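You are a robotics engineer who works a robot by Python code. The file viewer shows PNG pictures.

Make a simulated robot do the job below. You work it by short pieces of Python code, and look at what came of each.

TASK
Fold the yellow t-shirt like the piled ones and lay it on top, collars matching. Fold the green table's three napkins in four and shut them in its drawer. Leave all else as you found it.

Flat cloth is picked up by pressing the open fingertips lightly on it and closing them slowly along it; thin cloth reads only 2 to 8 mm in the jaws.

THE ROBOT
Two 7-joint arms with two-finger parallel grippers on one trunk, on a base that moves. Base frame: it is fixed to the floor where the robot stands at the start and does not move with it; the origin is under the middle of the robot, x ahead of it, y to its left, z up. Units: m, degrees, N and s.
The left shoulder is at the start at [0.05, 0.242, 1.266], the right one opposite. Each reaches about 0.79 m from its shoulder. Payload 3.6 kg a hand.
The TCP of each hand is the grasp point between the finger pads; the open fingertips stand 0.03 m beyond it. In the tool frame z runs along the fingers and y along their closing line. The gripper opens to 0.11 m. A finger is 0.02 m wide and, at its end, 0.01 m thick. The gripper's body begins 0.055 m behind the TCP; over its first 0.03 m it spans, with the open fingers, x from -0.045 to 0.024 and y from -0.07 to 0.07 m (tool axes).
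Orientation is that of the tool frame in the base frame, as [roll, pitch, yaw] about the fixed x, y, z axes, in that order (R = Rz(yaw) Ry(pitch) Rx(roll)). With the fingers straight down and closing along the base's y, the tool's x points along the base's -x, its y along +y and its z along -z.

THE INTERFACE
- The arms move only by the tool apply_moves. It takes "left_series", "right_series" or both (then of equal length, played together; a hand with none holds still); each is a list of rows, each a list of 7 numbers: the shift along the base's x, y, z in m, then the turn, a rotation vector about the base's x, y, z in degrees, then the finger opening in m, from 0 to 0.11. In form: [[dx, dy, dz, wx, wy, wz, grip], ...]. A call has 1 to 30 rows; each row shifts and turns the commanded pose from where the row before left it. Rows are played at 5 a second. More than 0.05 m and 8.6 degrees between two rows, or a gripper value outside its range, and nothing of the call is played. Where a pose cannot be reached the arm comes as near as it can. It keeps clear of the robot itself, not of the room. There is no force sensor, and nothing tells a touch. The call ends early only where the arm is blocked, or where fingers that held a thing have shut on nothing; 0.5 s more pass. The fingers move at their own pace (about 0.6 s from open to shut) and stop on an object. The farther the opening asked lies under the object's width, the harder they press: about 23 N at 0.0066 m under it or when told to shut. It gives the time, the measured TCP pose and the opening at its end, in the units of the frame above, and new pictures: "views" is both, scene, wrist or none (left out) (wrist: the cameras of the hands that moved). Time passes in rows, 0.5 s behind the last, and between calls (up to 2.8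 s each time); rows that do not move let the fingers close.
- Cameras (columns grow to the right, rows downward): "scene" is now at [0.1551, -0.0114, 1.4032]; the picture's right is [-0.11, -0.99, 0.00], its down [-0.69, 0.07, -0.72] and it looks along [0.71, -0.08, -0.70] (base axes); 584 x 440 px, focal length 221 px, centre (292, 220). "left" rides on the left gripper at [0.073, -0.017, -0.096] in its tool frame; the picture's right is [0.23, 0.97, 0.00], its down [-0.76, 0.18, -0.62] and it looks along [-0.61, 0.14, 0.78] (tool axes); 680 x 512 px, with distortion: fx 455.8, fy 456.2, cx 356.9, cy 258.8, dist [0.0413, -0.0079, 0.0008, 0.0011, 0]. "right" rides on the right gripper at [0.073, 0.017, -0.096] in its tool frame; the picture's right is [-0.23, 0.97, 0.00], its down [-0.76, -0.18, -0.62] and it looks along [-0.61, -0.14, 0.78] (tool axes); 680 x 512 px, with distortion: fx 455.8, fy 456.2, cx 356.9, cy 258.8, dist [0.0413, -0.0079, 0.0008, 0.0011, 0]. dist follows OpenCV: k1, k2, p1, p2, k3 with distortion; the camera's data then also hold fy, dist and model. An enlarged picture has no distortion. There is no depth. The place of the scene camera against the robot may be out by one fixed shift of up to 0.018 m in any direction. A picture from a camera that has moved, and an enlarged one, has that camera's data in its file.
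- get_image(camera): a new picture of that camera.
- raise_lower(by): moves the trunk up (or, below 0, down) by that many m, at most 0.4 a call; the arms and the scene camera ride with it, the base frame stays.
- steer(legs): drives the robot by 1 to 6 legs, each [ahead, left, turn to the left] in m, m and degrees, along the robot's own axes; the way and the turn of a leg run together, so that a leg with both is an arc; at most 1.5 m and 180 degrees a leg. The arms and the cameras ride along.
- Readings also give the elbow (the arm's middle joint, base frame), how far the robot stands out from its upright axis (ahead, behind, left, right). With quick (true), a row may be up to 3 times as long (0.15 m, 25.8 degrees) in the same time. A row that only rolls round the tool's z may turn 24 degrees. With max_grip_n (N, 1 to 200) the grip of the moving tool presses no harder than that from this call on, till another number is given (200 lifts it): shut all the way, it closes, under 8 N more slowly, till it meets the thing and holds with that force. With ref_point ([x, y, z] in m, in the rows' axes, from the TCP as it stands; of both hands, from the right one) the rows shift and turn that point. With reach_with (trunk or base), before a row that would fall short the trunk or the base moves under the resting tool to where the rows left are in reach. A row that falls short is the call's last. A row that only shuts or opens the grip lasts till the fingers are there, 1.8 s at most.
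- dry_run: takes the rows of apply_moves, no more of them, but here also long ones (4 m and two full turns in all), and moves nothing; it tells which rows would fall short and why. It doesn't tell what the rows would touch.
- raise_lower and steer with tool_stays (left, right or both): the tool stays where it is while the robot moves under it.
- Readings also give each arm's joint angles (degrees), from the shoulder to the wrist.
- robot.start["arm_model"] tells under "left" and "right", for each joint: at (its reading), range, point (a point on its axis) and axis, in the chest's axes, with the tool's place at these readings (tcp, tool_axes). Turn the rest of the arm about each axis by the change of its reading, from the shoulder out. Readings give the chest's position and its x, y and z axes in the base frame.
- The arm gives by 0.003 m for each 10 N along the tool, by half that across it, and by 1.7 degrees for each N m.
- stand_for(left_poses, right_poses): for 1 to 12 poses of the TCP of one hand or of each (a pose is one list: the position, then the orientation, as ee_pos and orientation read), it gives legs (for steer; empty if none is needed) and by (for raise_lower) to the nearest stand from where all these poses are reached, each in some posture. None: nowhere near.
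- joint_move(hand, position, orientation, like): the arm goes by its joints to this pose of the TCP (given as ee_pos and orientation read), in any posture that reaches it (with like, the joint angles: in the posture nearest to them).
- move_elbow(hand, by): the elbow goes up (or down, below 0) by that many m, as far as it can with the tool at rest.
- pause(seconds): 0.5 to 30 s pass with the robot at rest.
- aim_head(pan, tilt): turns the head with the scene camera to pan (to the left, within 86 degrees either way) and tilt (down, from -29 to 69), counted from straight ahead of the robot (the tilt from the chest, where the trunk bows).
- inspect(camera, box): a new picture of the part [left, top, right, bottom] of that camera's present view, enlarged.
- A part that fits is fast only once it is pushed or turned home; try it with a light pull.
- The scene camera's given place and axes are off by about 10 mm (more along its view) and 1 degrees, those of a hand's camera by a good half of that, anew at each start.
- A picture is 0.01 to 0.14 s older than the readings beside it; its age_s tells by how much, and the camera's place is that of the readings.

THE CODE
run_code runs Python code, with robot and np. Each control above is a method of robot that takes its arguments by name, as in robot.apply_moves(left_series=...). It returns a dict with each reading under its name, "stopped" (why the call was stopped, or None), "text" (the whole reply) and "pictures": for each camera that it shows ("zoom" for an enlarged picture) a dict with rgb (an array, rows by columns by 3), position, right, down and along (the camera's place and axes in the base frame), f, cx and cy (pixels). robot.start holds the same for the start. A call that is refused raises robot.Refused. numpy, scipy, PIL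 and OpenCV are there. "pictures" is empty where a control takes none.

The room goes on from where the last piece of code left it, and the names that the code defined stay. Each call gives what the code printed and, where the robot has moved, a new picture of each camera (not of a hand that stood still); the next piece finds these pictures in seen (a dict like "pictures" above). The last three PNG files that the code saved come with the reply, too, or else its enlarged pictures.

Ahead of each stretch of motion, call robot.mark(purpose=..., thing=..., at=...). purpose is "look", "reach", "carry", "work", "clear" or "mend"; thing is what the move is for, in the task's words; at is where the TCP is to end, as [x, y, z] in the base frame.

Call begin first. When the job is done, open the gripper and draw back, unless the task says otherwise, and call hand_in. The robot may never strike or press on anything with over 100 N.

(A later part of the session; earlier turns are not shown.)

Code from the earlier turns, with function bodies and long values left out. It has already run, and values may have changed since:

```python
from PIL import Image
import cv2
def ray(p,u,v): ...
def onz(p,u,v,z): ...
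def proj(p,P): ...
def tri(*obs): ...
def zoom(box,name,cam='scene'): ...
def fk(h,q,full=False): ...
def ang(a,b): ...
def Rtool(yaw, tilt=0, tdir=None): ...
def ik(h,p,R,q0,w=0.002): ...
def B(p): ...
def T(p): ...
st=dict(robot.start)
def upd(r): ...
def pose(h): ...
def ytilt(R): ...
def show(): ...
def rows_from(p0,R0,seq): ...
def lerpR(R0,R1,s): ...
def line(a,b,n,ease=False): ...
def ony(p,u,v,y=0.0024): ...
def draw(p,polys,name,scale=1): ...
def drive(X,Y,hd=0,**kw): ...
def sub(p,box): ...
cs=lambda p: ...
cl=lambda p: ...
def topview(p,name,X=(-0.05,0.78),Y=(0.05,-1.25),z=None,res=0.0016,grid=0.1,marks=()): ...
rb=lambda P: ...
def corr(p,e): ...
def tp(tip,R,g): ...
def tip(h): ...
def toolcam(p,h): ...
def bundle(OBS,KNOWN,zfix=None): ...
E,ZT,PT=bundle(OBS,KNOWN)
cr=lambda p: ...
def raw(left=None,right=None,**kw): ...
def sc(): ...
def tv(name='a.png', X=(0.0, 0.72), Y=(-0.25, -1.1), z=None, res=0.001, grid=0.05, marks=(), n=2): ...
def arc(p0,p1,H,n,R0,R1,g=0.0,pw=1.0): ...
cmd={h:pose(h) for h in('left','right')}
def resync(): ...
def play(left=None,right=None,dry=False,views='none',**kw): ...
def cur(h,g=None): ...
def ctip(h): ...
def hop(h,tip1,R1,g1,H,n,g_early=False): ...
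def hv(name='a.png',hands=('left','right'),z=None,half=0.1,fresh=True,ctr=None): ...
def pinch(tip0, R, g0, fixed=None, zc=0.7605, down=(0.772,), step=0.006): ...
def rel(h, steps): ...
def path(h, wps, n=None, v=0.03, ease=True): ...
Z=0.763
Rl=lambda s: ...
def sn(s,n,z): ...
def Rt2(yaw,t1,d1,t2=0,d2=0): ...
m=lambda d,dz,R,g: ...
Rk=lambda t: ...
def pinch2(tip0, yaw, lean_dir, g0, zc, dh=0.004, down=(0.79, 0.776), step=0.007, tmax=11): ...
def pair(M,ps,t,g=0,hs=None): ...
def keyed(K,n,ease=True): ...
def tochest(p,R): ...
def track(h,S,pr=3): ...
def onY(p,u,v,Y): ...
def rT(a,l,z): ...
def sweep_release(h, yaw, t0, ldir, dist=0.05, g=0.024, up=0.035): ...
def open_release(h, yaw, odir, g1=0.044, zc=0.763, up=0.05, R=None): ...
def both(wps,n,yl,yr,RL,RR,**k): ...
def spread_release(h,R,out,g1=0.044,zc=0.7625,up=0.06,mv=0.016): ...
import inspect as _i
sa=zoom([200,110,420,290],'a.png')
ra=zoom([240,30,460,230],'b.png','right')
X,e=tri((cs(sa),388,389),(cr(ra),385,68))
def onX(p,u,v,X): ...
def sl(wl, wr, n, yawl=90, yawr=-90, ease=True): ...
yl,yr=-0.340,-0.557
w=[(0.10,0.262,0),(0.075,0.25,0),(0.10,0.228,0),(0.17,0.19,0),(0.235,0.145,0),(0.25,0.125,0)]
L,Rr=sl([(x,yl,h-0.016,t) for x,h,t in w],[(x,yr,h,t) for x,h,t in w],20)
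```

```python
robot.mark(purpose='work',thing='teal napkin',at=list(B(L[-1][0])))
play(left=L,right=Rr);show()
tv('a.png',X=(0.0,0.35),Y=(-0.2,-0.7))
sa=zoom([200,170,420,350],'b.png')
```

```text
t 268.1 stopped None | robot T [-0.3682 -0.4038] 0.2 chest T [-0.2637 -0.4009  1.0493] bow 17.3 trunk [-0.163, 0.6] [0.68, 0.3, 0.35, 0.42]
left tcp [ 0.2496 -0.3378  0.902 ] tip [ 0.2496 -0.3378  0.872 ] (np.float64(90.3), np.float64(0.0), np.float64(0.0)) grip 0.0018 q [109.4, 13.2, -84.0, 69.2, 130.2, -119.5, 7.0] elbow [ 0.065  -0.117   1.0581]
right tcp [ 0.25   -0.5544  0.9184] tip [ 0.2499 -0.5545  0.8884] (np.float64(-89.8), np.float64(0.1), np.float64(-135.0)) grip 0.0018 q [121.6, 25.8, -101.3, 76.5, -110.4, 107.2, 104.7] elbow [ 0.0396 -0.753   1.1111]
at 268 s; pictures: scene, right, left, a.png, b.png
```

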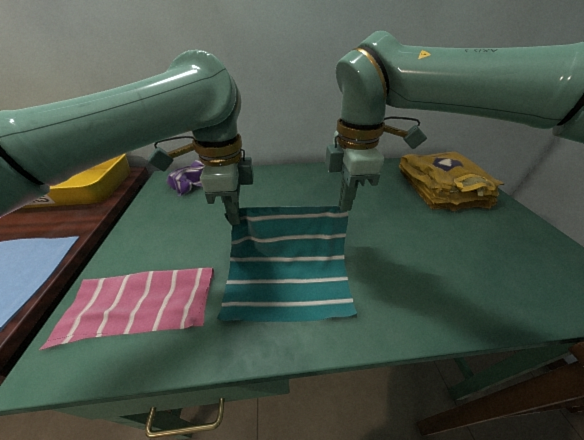

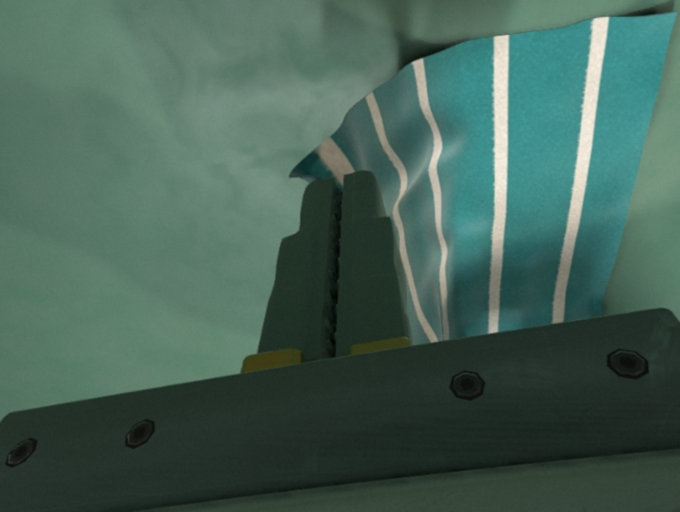

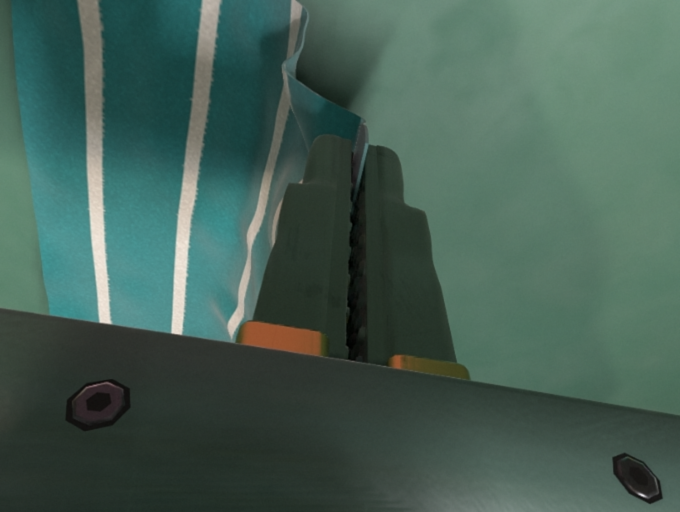

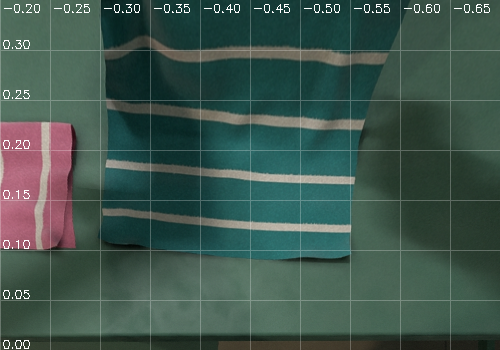

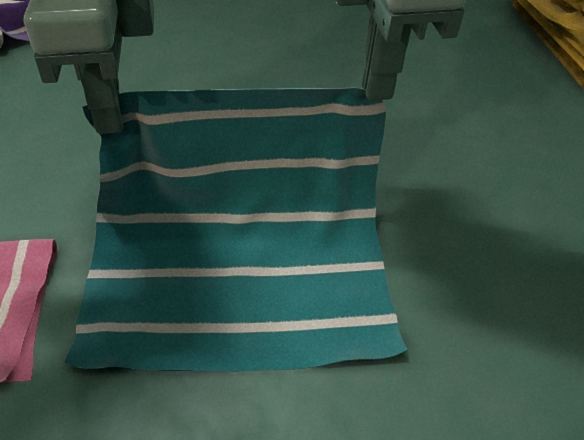

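```python
wl=[(0.238,-0.334,0.085,4),(0.20,-0.328,0.066,14),(0.163,-0.324,0.038,26),(0.131,-0.321,0.013,35)]
wr=[(0.228,-0.55,0.103,3),(0.18,-0.543,0.083,9),(0.135,-0.538,0.046,16),(0.098,-0.535,0.012,22)]
L,Rr=sl(wl,wr,11,yawl=87,yawr=-93)
if play(left=L,right=Rr,dry=True):
    robot.mark(purpose='work',thing='teal napkin',at=list(B(L[-1][0])))
    play(left=L,right=Rr);show()
    tv('a.png',X=(0.0,0.35),Y=(-0.2,-0.7))
    hv('b.png',z=ZT+0.004,half=0.1)
```

```text
every row is in reach
t 271.0 stopped None | robot T [-0.3682 -0.4038] 0.2 chest T [-0.264  -0.4009  1.0501] bow 17.2 trunk [-0.163, 0.6] [0.51, 0.3, 0.43, 0.48]
left tcp [ 0.1135 -0.3186  0.8004] tip [ 0.1307 -0.3186  0.7758] (np.float64(87.5), np.float64(34.9), np.float64(-0.0)) grip 0.0018 q [94.5, 29.5, -96.6, 129.7, 77.4, -115.6, 46.3] elbow [ 0.0334 -0.032   0.979 ]
right tcp [ 0.0865 -0.5323  0.8029] tip [ 0.0977 -0.5324  0.775 ] (np.float64(-92.9), np.float64(21.8), np.float64(-1.0)) grip 0.0018 q [109.1, 38.1, -106.5, 133.5, -151.2, 97.5, 163.5] elbow [ 0.0163 -0.8132  1.0449]
at 271 s; pictures: scene, right, left, a.png, b.png
```

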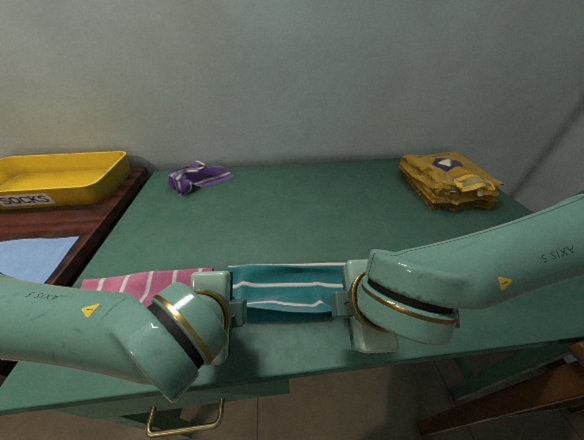

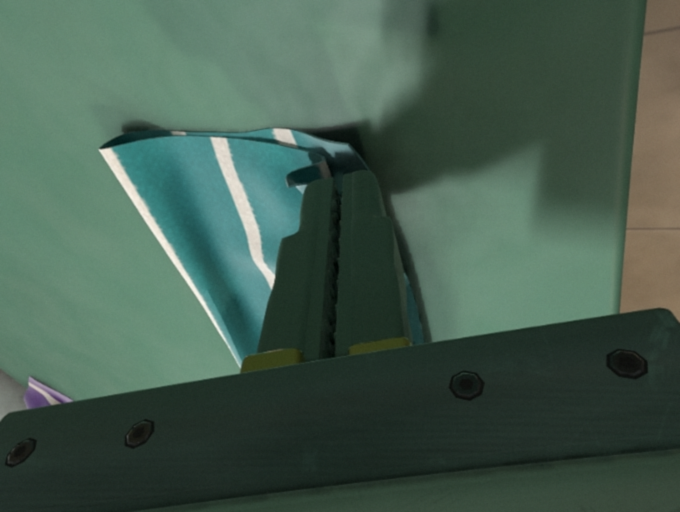

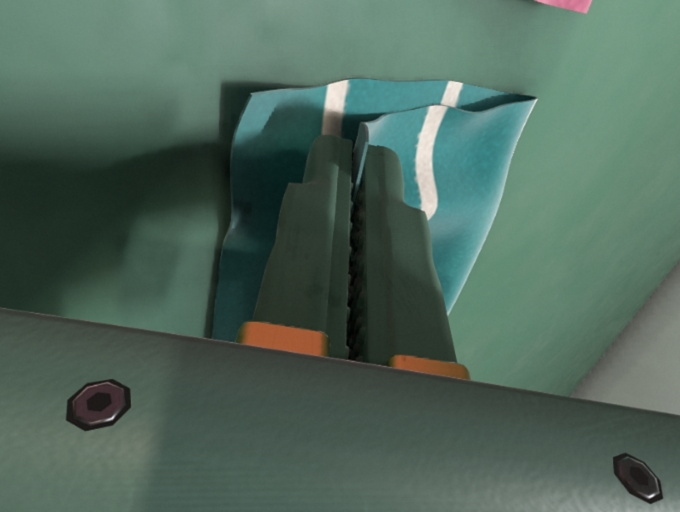

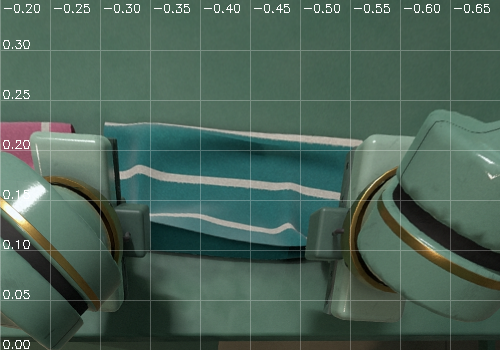

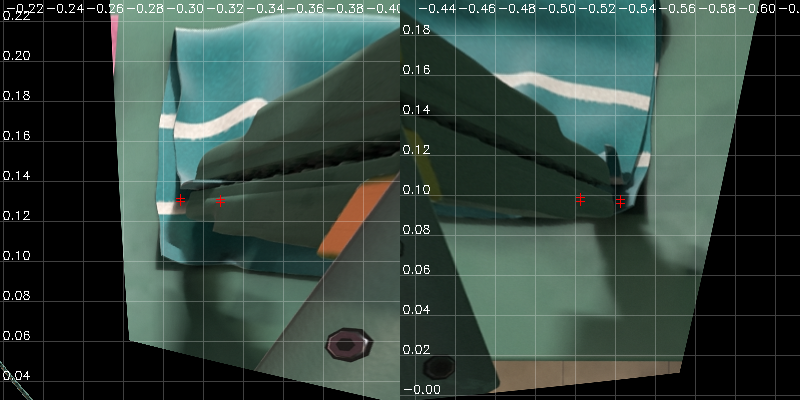

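```python
tl=ctip('left');tr=ctip('right');Rl=cmd['left'][1];Rq=cmd['right'][1]
L=[tp(tl+[-0.002,0,0.001],Rl,0.012),tp(tl+[-0.005,0,0.003],Rl,0.015),tp(tl+[-0.016,0.002,0.010],Rl,0.016),tp(tl+[-0.03,0.004,0.028],Rl,0.016),tp(tl+[-0.036,0.012,0.055],Rtool(87,29,0),0.018),tp(tl+[-0.025,0.03,0.085],Rtool(87,22,0),0.02),tp(tl+[0.0,0.05,0.105],Rtool(87,15,0),0.025)]
Rr=[tp(tr+[-0.003,0,0.0],Rq,0.012),tp(tr+[-0.007,0,0.002],Rq,0.014),tp(tr+[-0.012,-0.004,0.012],Rq,0.014),tp(tr+[-0.014,-0.008,0.03],Rq,0.014),tp(tr+[-0.008,-0.014,0.058],Rtool(-93,16,0),0.018),tp(tr+[0.008,-0.025,0.088],Rtool(-93,10,0),0.02),tp(tr+[0.03,-0.035,0.108],Rtool(-93,5,0),0.025)]
if play(left=L,right=Rr,dry=True):
    robot.mark(purpose='clear',thing='teal napkin',at=list(B(L[-1][0])))
    play(left=L,right=Rr);show()
    tv('a.png',X=(0.0,0.35),Y=(-0.2,-0.7))
    sp=zoom([155,140,250,210],'b.png')
```

```text
every row is in reach
t 273.5 stopped None | robot T [-0.3682 -0.4038] 0.2 chest T [-0.2637 -0.4008  1.0489] bow 17.3 trunk [-0.163, 0.6] [0.55, 0.3, 0.48, 0.49]
left tcp [ 0.123  -0.2685  0.9099] tip [ 0.1308 -0.2687  0.8809] (np.float64(86.9), np.float64(15.0), np.float64(-1.0)) grip 0.0249 q [109.9, 39.0, -82.9, 122.7, 120.0, -115.7, 28.2] elbow [0.0157 0.0137 1.0589]
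right tcp [ 0.1249 -0.5673  0.912 ] tip [ 0.1275 -0.5673  0.8821] (np.float64(-92.8), np.float64(4.9), np.float64(-0.0)) grip 0.0249 q [122.3, 42.8, -96.7, 116.5, -116.5, 105.1, 132.7] elbow [-0.0051 -0.8338  1.1051]
at 274 s; pictures: scene, right, left, a.png, b.png
```

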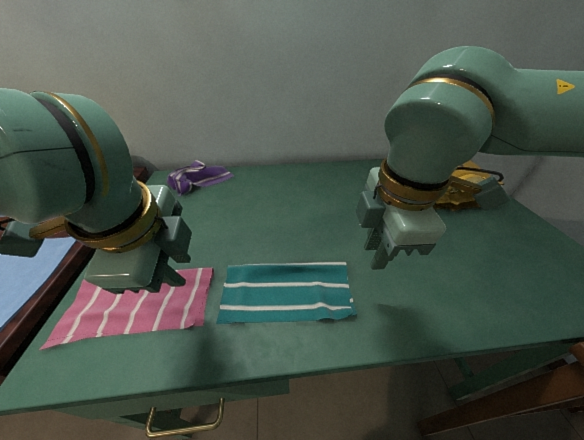

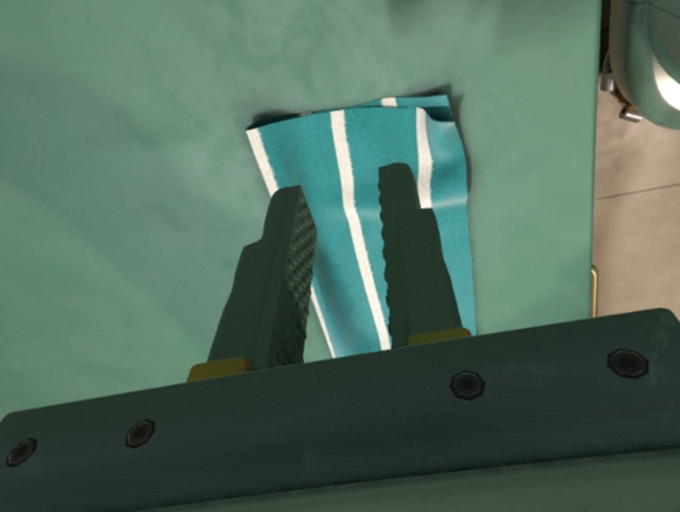

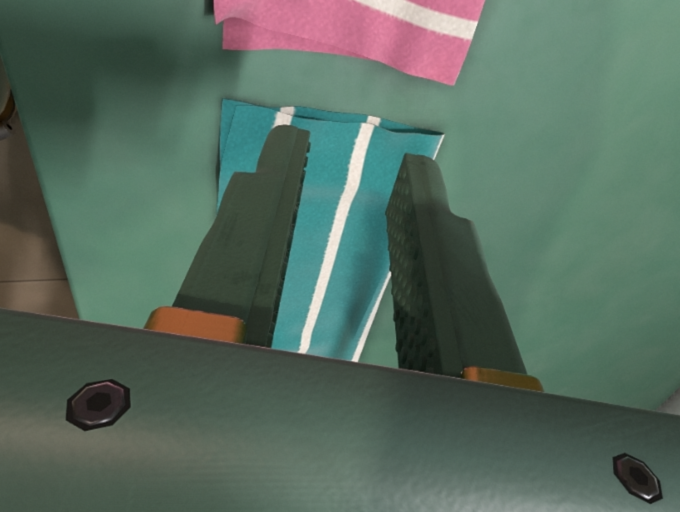

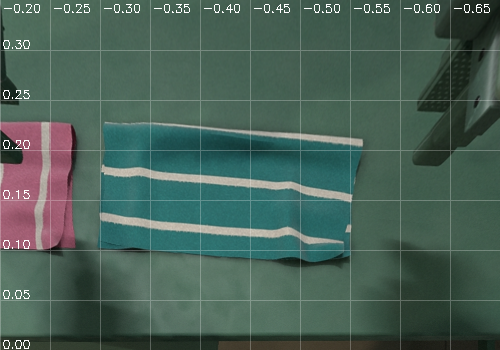

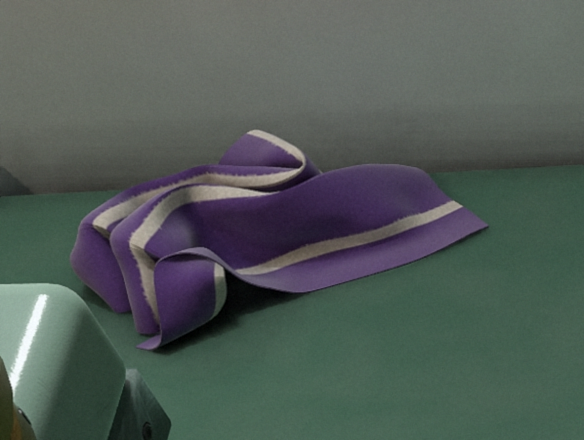

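```python
print(robot.start['text'][:2500])
s0=robot.start['pictures']['scene'];Image.fromarray(cv2.resize(s0['rgb'],None,fx=2,fy=2,interpolation=cv2.INTER_CUBIC)).save('a.png')
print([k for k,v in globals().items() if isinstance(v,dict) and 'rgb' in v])
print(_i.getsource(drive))
```

```text
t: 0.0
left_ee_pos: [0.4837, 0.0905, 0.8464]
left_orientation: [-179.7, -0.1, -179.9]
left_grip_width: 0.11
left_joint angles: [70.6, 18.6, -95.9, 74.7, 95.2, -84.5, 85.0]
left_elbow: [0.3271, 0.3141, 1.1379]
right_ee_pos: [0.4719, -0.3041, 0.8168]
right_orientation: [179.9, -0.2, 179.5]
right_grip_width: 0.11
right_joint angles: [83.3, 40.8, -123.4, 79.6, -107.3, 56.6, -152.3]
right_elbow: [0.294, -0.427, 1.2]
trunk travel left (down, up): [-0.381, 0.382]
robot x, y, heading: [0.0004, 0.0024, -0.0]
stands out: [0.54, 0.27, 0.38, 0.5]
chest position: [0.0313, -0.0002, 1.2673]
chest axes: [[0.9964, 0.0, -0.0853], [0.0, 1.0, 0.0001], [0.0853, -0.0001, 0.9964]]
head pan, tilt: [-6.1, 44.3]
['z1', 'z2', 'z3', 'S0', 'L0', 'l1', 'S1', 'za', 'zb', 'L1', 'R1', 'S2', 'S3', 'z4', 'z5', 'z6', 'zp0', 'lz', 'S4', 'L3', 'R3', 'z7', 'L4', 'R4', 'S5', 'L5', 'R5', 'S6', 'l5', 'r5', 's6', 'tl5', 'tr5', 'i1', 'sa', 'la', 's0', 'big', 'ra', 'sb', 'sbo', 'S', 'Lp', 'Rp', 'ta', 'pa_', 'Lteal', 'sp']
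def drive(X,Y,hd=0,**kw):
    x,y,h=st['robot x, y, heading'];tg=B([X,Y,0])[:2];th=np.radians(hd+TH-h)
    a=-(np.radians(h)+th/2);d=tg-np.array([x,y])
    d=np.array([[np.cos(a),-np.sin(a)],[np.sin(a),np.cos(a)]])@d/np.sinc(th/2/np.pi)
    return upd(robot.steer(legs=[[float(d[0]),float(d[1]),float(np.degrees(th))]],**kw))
at 274 s; pictures: a.png
```

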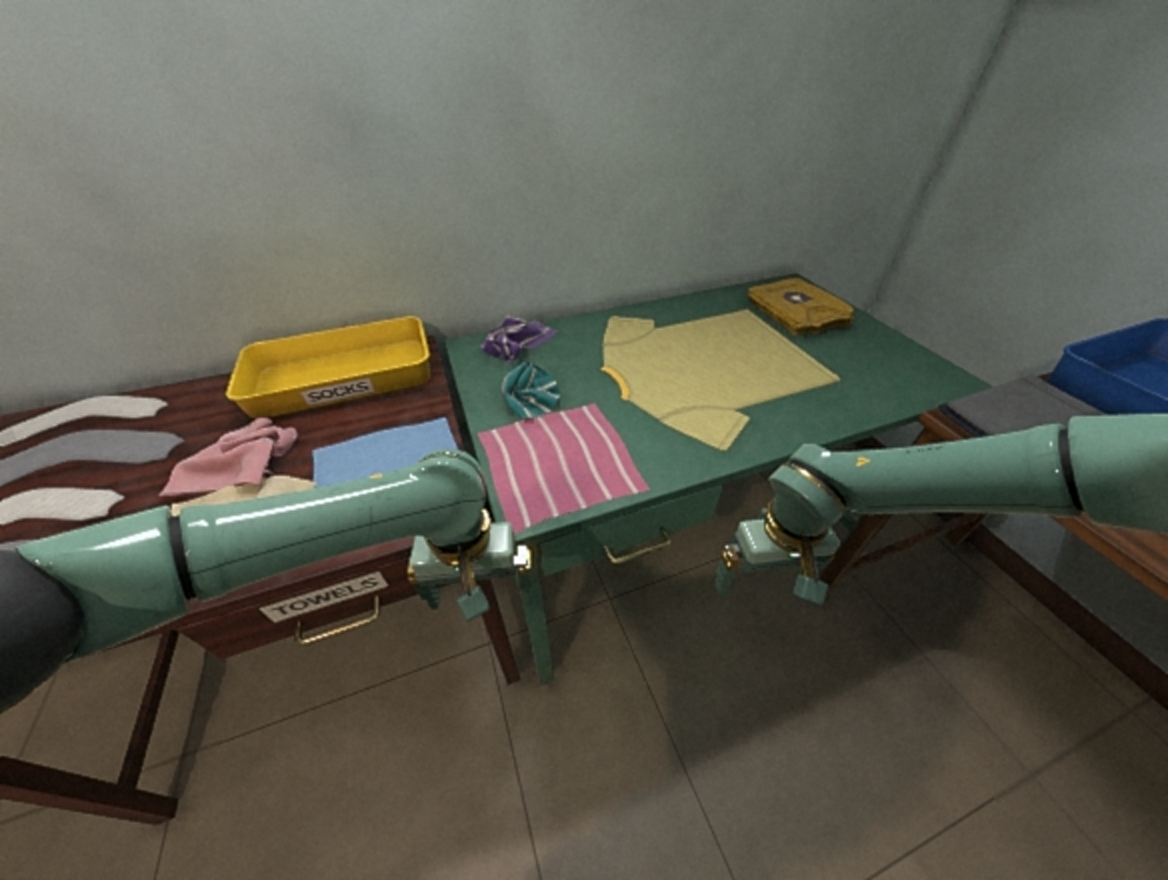

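```python
c0=cs(s0)
for nm,uv in dict(greenleg=(548/2,685/2),greenleg2=(553/2,680/2),brownleg=(515/2,684/2)).items(): print(nm,T(onz(c0,*uv,0)).round(3))
for nm,uv in dict(right=(488,227),left=(135,348),mid=(305,292),e2=(158,345),stripeR=(458,204)).items(): print(nm,T(onz(cs(sp),*uv,ZT+0.002)).round(3))
show()
print(robot.start['arm_model']['left'].keys() if isinstance(robot.start['arm_model']['left'],dict) else robot.start['arm_model']['left'])
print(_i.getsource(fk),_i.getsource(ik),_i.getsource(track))
```

```text
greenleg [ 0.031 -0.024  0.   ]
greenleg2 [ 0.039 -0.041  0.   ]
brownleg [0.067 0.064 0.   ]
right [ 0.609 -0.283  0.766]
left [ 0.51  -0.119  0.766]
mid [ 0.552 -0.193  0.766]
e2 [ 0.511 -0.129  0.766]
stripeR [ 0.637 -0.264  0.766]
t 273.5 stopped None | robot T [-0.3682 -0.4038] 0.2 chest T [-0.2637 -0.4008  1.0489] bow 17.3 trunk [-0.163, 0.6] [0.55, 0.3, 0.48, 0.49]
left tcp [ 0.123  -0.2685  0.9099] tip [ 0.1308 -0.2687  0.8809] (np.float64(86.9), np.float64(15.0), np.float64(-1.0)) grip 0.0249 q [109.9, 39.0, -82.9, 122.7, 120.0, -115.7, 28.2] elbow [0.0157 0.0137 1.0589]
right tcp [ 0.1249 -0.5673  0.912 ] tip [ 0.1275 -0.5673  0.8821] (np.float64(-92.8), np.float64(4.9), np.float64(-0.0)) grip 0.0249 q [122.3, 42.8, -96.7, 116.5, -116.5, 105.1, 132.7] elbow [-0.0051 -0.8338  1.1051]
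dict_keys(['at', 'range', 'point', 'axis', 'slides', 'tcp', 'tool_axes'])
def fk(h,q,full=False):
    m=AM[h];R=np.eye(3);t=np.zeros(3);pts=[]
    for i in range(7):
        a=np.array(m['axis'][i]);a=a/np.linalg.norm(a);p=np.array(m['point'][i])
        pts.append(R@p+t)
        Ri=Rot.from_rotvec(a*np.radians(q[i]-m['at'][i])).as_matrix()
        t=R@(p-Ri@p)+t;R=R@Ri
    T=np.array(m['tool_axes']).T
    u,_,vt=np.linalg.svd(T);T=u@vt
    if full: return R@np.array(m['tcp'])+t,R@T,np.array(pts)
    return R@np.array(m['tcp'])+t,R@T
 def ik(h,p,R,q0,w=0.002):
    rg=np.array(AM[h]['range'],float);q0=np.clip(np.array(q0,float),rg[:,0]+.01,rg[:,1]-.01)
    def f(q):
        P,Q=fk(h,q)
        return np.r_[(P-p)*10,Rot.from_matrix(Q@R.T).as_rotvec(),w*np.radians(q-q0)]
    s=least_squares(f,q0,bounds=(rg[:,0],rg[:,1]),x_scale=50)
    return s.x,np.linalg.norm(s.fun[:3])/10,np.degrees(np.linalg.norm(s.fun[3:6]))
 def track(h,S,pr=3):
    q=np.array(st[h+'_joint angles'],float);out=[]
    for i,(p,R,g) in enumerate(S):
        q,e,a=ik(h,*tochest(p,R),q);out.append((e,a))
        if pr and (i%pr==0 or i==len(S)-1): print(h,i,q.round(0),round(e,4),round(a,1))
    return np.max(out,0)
at 274 s; pictures: none, as the robot has not moved
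```

```python
robot.mark(purpose='look',thing='green table',at=list(B(tip('left'))))
r=upd(robot.aim_head(pan=5,tilt=69));sd=r['pictures']['scene']
Image.fromarray(cv2.resize(sd['rgb'],None,fx=2,fy=2,interpolation=cv2.INTER_CUBIC)).save('a.png');print(T(sd['position']),sd['along'])
```

```text
[-0.1551 -0.3952  1.1406] [ 0.3435  0.116  -0.932 ]
at 275 s; pictures: scene, a.png
```

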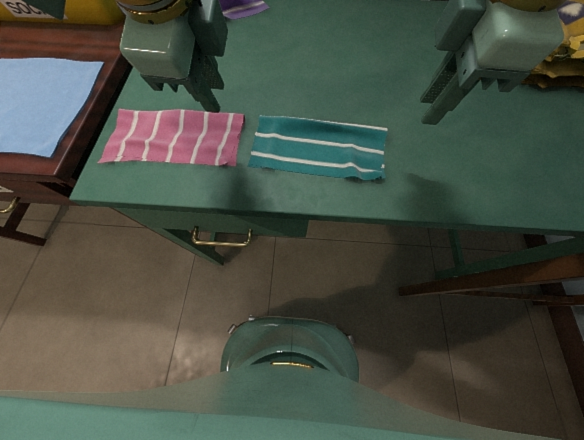

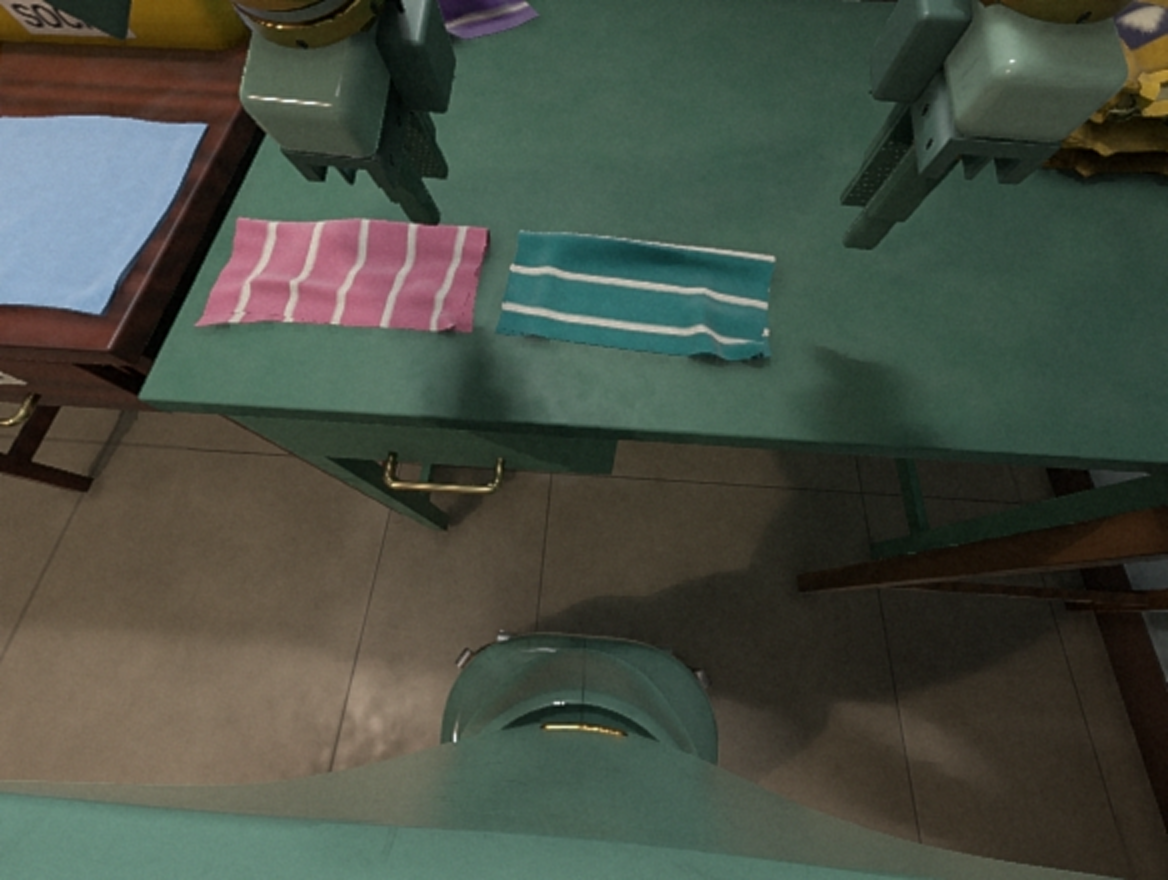

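```python
hd1=zoom([180,205,277,278],'c.png')
print('base front',T(onz(cs(sd),280,317,0.25)).round(3),T(onz(cs(sd),222,360,0.25)).round(3),T(onz(cs(sd),358,365,0.25)).round(3))
robot.mark(purpose='reach',thing='purple napkin',at=list(B([0.53,-0.125,0.78])))
upd(robot.aim_head(pan=0,tilt=40))
r=drive(-0.205,-0.22,12);resync();show()
sq=robot.get_image(camera='scene')['pictures']['scene'];uv=proj(cs(sq),[B([0.57,-0.18,0.78])])[0];print(uv)
sp2=zoom([uv[0]-60,uv[1]-45,uv[0]+60,uv[1]+45],'a.png')
```

```text
base front [-0.164 -0.357  0.25 ] [-0.309 -0.176  0.25 ] [-0.291 -0.628  0.25 ]
t 279.4 stopped None | robot T [-0.2092 -0.2202] 11.8 chest T [-0.1026 -0.197   1.0491] bow 17.3 trunk [-0.162, 0.601] [0.55, 0.31, 0.48, 0.49]
left tcp [0.2489 0.0117 0.9097] tip [0.2565 0.0131 0.8807] (np.float64(98.7), np.float64(15.0), np.float64(11.0)) grip 0.0249 q [109.9, 39.0, -82.9, 122.7, 120.0, -115.7, 28.2] elbow [0.0858 0.2662 1.0588]
right tcp [ 0.3127 -0.2807  0.912 ] tip [ 0.3152 -0.2802  0.8821] (np.float64(-81.0), np.float64(4.9), np.float64(11.0)) grip 0.0249 q [122.3, 42.8, -96.8, 116.4, -116.5, 105.1, 132.5] elbow [ 0.2395 -0.5683  1.1051]
[332.1903 216.2435]
at 279 s; pictures: scene, right, left, c.png, a.png
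```

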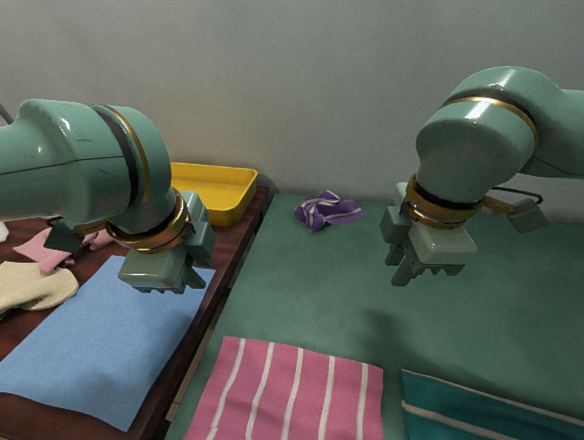

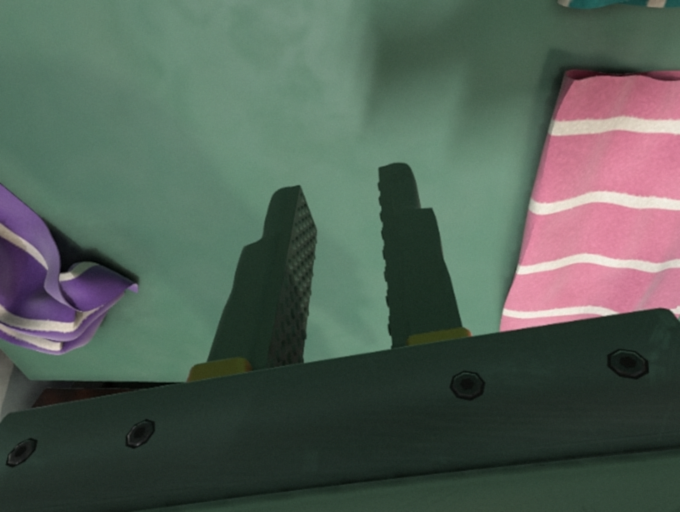

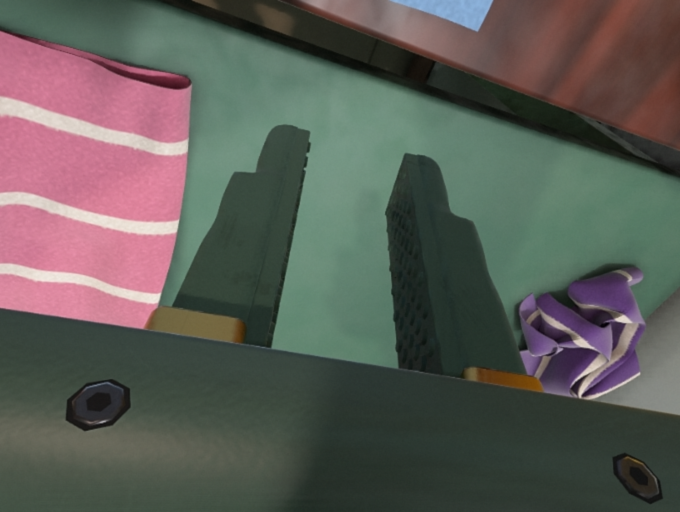

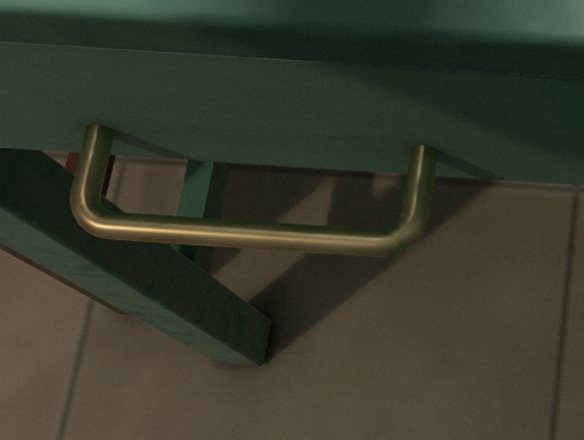

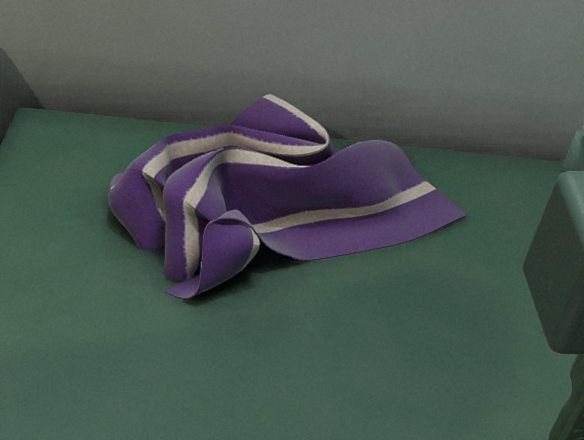

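```python
rz=zoom([0,200,200,370],'a.png','right')
lz=zoom([490,255,670,410],'b.png','left')
sp3=zoom([290,195,350,240],'c.png')
```

```text
at 279 s; pictures: a.png, b.png, c.png
```

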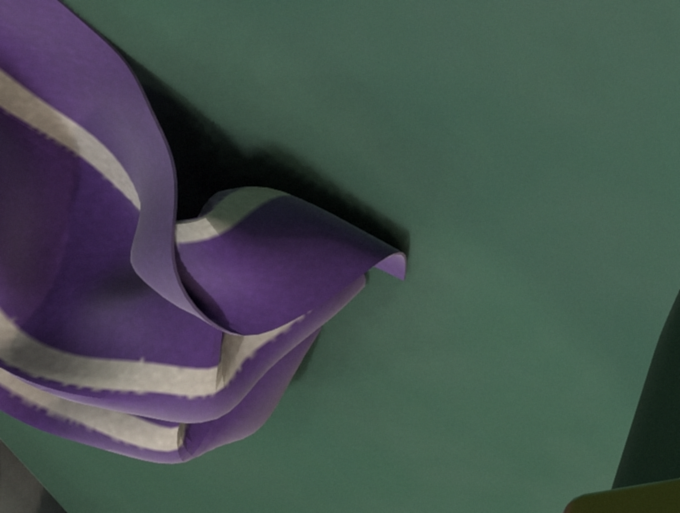

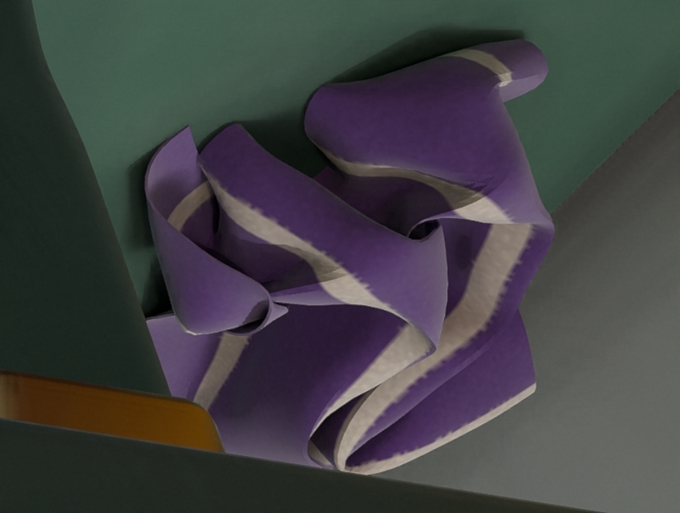

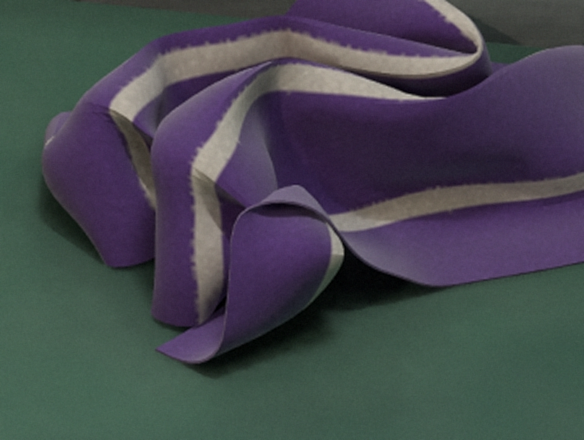

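```python
Cs,Cl,Cr=cs(sp3),cl(lz),cr(rz)
def t3(nm,*o):
    X,e=tri(*o);print(nm,T(X).round(4),e);return T(X)
t3('corner',(Cr,403,279),(Cl,190,126),(Cs,156,349))
t3('bend',(Cr,406,255),(Cs,205,362))
t3('wall mid',(Cr,330,310),(Cs,226,310))
t3('wall top',(Cr,240,335),(Cs,238,215))
t3('arch',(Cr,178,262),(Cs,325,212))
t3('archR',(Cr,175,170),(Cs,372,262))
t3('edge low',(Cr,125,58),(Cs,435,285))
t3('stripe in',(Cr,245,190),(Cs,325,283))
t3('stripe in2',(Cr,178,235),(Cs,335,240))
t3('fold2 foot',(Cr,367,280),(Cs,190,326),(Cl,200,153))
t3('fold2 top',(Cr,220,380),(Cs,205,172))
t3('fold2 topL',(Cl,345,290),(Cs,205,172))
c2=cs(sp2)
for nm,uv in dict(right=(466,216),stripeR=(432,185),mid=(305,260),e=(400,243)).items(): print(nm,T(onz(c2,*uv,ZT+0.002)).round(3))
t3('right',(c2,466,216),(cs(sp),488,227))
```

```text
corner [ 0.517  -0.1169  0.7586] [0.001, 0.0025, 0.0033]
bend [ 0.5106 -0.1297  0.7631] [0.0019, 0.0019]
wall mid [ 0.5155 -0.1336  0.7836] [0.0021, 0.0021]
wall top [ 0.5365 -0.1336  0.7952] [0.0014, 0.0014]
arch [ 0.5419 -0.1568  0.7944] [0.0021, 0.0021]
archR [ 0.5452 -0.171   0.7771] [0.0015, 0.0015]
edge low [ 0.5609 -0.1899  0.7576] [0.002, 0.002]
stripe in [ 0.5374 -0.1592  0.7721] [0.003, 0.003]
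stripe in2 [ 0.5427 -0.1601  0.7869] [0.0002, 0.0002]
fold2 foot [ 0.5223 -0.1233  0.7635] [0.0005, 0.003, 0.0031]
fold2 top [ 0.5443 -0.1233  0.8014] [0.0023, 0.0023]
fold2 topL [ 0.5391 -0.124   0.8065] [0.0015, 0.0015]
right [ 0.611 -0.281  0.766]
stripeR [ 0.639 -0.262  0.766]
mid [ 0.554 -0.189  0.766]
e [ 0.579 -0.242  0.766]
right [ 0.6165 -0.2819  0.7623] [0.0001, 0.0001]
at 279 s; pictures: none, as the robot has not moved
```

```python
def hv2(a): return np.array([np.cos(np.radians(a)),np.sin(np.radians(a)),0.0])
C=np.array([0.613,-0.281,0]);ct=C+0.029*hv2(122)+0.021*hv2(34);tgR=ct+0.007*hv2(58)
RP=Rtool(58,34,58);print(tgR)
Rr=path('right',[([0.46,-0.29,0.875],Rtool(-10,16,45),0.035),(tgR+[0,0,0.80],RP,0.044)],n=20,ease=False)
RLh=Rtool(130,24,-45)
L=path('left',[([0.40,-0.08,0.86],RLh,0.044)],n=20)
ok=play(left=L,right=Rr+[tp(tgR+[0,0,0.765],RP,0.044)],dry=True)
if ok:
    robot.mark(purpose='reach',thing='purple napkin',at=list(B(tgR+[0,0,0.766])))
    play(left=L,right=Rr);show();hv('a.png',hands=('right',),z=ZT+0.002,half=0.08)
```

```text
[ 0.6188 -0.2387  0.    ]
every row is in reach
t 284.0 stopped None | robot T [-0.2094 -0.2204] 11.8 chest T [-0.1032 -0.1978  1.0492] bow 17.3 trunk [-0.162, 0.601] [0.83, 0.31, 0.4, 0.36]
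left tcp [ 0.3914 -0.0716  0.8874] tip [ 0.3999 -0.0802  0.8599] (np.float64(129.6), np.float64(23.7), np.float64(-45.0)) grip 0.0438 q [98.8, 21.2, -74.5, 87.2, 106.5, -93.7, 30.4] elbow [0.1408 0.1879 1.0072]
right tcp [ 0.6082 -0.2541  0.8245] tip [ 0.6171 -0.2397  0.7997] (np.float64(57.8), np.float64(34.3), np.float64(58.0)) grip 0.0429 q [101.0, 16.5, -88.5, 27.3, -88.2, 67.8, -61.6] elbow [ 0.2758 -0.428   1.0111]
at 284 s; pictures: scene, right, left, a.png
```

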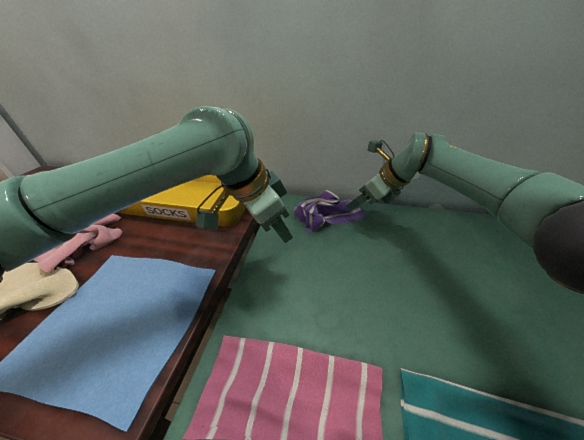

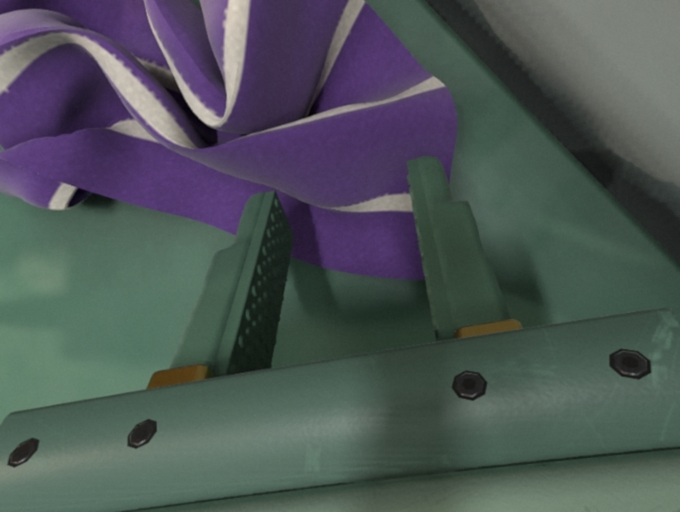

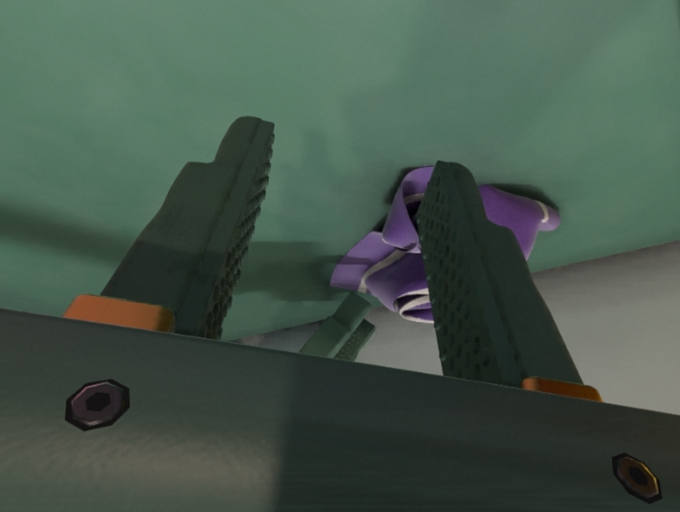

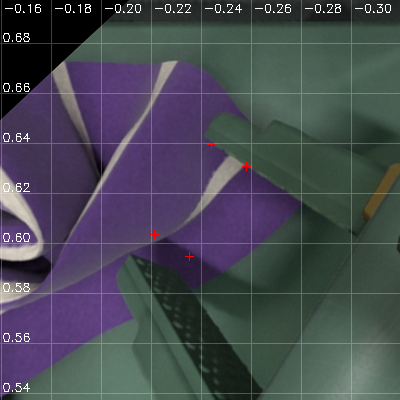

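```python
tgR=tgR+[-0.001,-0.003,0]
play(right=[tp(tgR+[0,0,z],RP,0.044) for z in (0.785,0.773,0.7675,0.7652)])
print(tip('right').round(4),ctip('right').round(4),pose('right')[1][:,1].round(4))
hv('a.png',hands=('right',),z=ZT+0.002,half=0.08)
```

```text
[ 0.6169 -0.2425  0.7707] [ 0.6178 -0.2417  0.7652] [ 0.8479 -0.5301  0.0029]
at 285 s; pictures: scene, right, a.png
```

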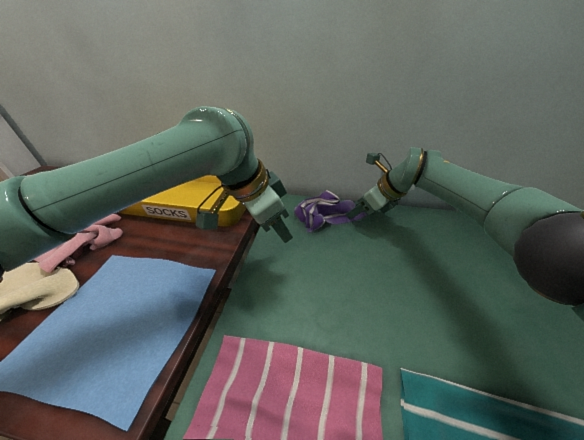

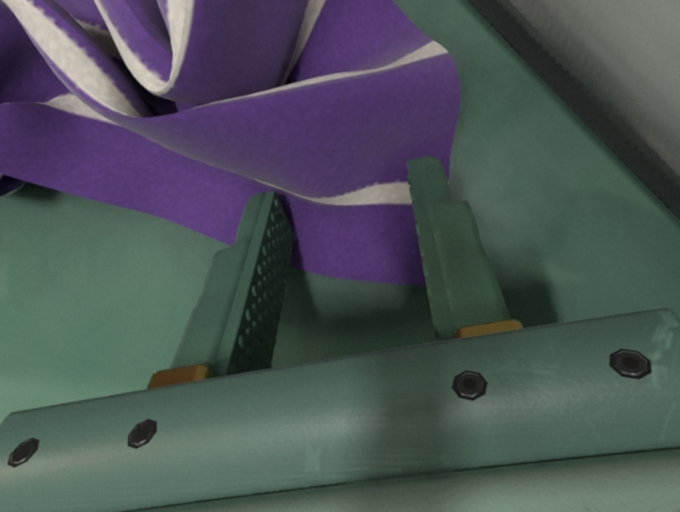

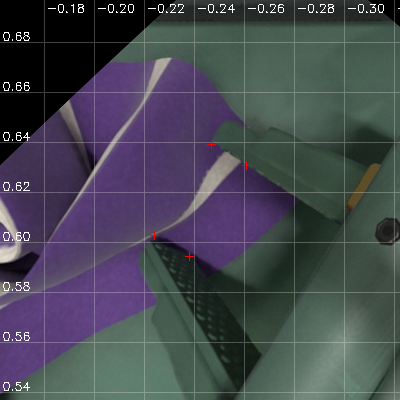

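```python
S_=[tp(tgR+[0,0,0.7677],RP,g) for g in (0.044,0.038,0.031,0.024,0.017,0.011,0,0)]
play(right=S_);print(st['right_grip_width'],tip('right').round(4))
Image.fromarray(robot.get_image(camera='right')['pictures']['right']['rgb']).save('a.png')
```

```text
0.0022 [ 0.6177 -0.2422  0.7707]
at 293 s; pictures: scene, right, a.png
```

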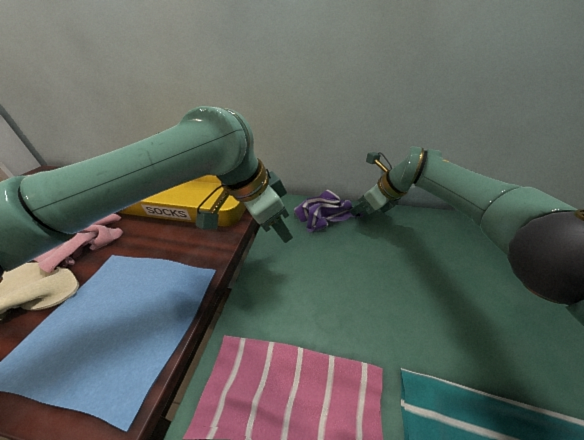

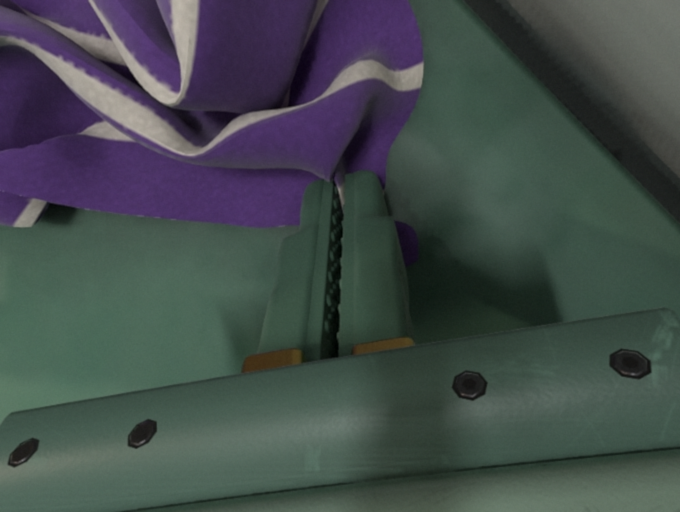

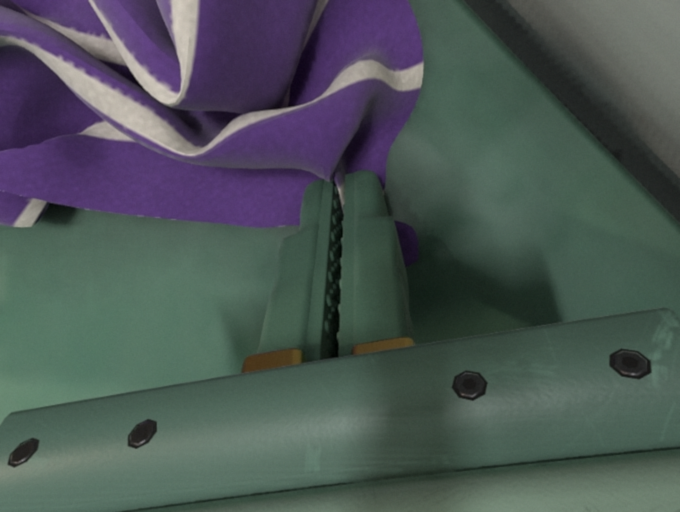

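```python
Rr=path('right',[(tgR+[-0.005,-0.012,0.782],RP,0),([0.53,-0.335,0.795],Rtool(46,27,50),0),([0.43,-0.40,0.795],Rtool(30,18,35),0)],n=11)
if play(right=Rr,dry=True):
    robot.mark(purpose='work',thing='purple napkin',at=list(B([0.43,-0.40,0.795])))
    play(right=Rr);show()
    sp4=zoom([285,180,435,290],'a.png');Image.fromarray(robot.get_image(camera='left')['pictures']['left']['rgb']).save('b.png')
```

```text
every row is in reach
t 295.8 stopped None | robot T [-0.2094 -0.2204] 11.8 chest T [-0.1027 -0.1978  1.0488] bow 17.3 trunk [-0.162, 0.601] [0.67, 0.31, 0.4, 0.57]
left tcp [ 0.3914 -0.0716  0.8874] tip [ 0.3999 -0.0802  0.8599] (np.float64(129.6), np.float64(23.7), np.float64(-45.0)) grip 0.0438 q [98.9, 21.2, -74.5, 87.2, 106.6, -93.7, 30.4] elbow [0.1412 0.189  1.0071]
right tcp [ 0.4221 -0.4053  0.8243] tip [ 0.4296 -0.4     0.7957] (np.float64(29.7), np.float64(17.9), np.float64(35.0)) grip 0.0022 q [113.4, 62.1, -104.7, 105.2, -117.0, 74.8, 5.5] elbow [ 0.1847 -0.6529  1.054 ]
at 296 s; pictures: scene, right, a.png, b.png
```

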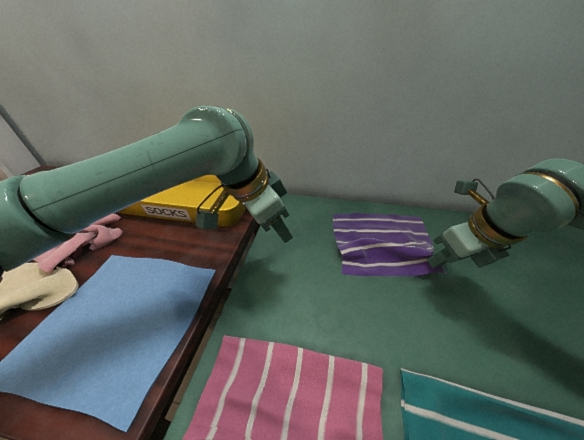

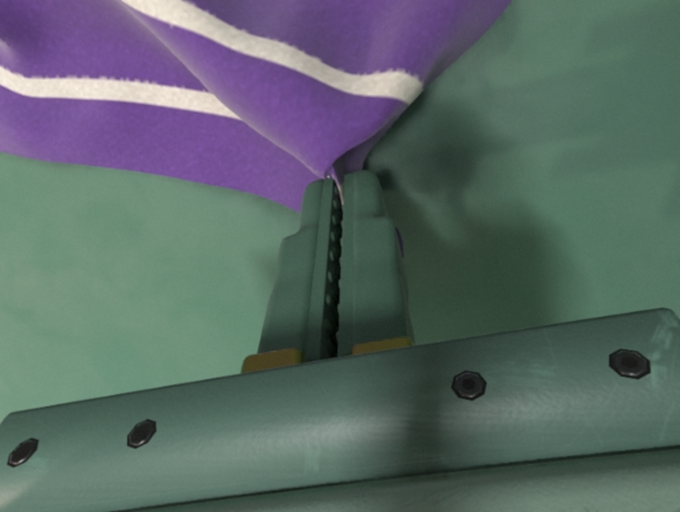

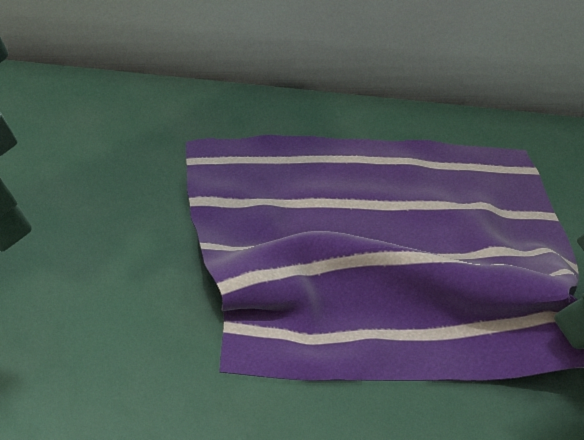

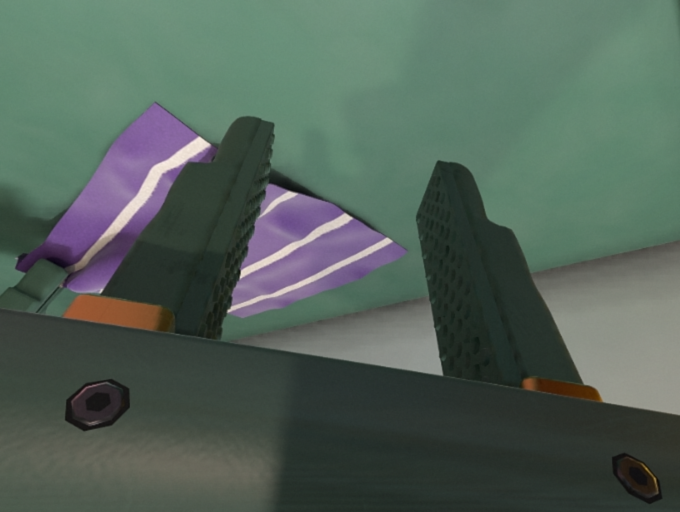

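```python
la=robot.get_image(camera='left')['pictures']['left'];c4=cs(sp4)
t3('corner',(c4,220,373),(cl(la),155,101))
t3('far',(c4,186,141),(cl(la),408,251))
for nm,uv in dict(c=(220,373),e=(310,380),e2=(420,380),s=(224,328),fl=(186,141),fr=(528,152)).items(): print(nm,T(onz(c4,*uv,ZT+0.001)).round(3))
print(T(onz(cl(la),155,101,ZT+0.001)).round(3))
tv('a.png',X=(0.2,0.72),Y=(-0.05,-0.55))
```

```text
corner [ 0.3882 -0.2118  0.7659] [0.0002, 0.0002]
far [ 0.59   -0.1826  0.7671] [0.0021, 0.0021]
c [ 0.389 -0.212  0.765]
e [ 0.394 -0.261  0.765]
e2 [ 0.405 -0.321  0.765]
s [ 0.422 -0.214  0.765]
fl [ 0.596 -0.182  0.765]
fr [ 0.629 -0.428  0.765]
[ 0.388 -0.212  0.765]
at 296 s; pictures: a.png
```

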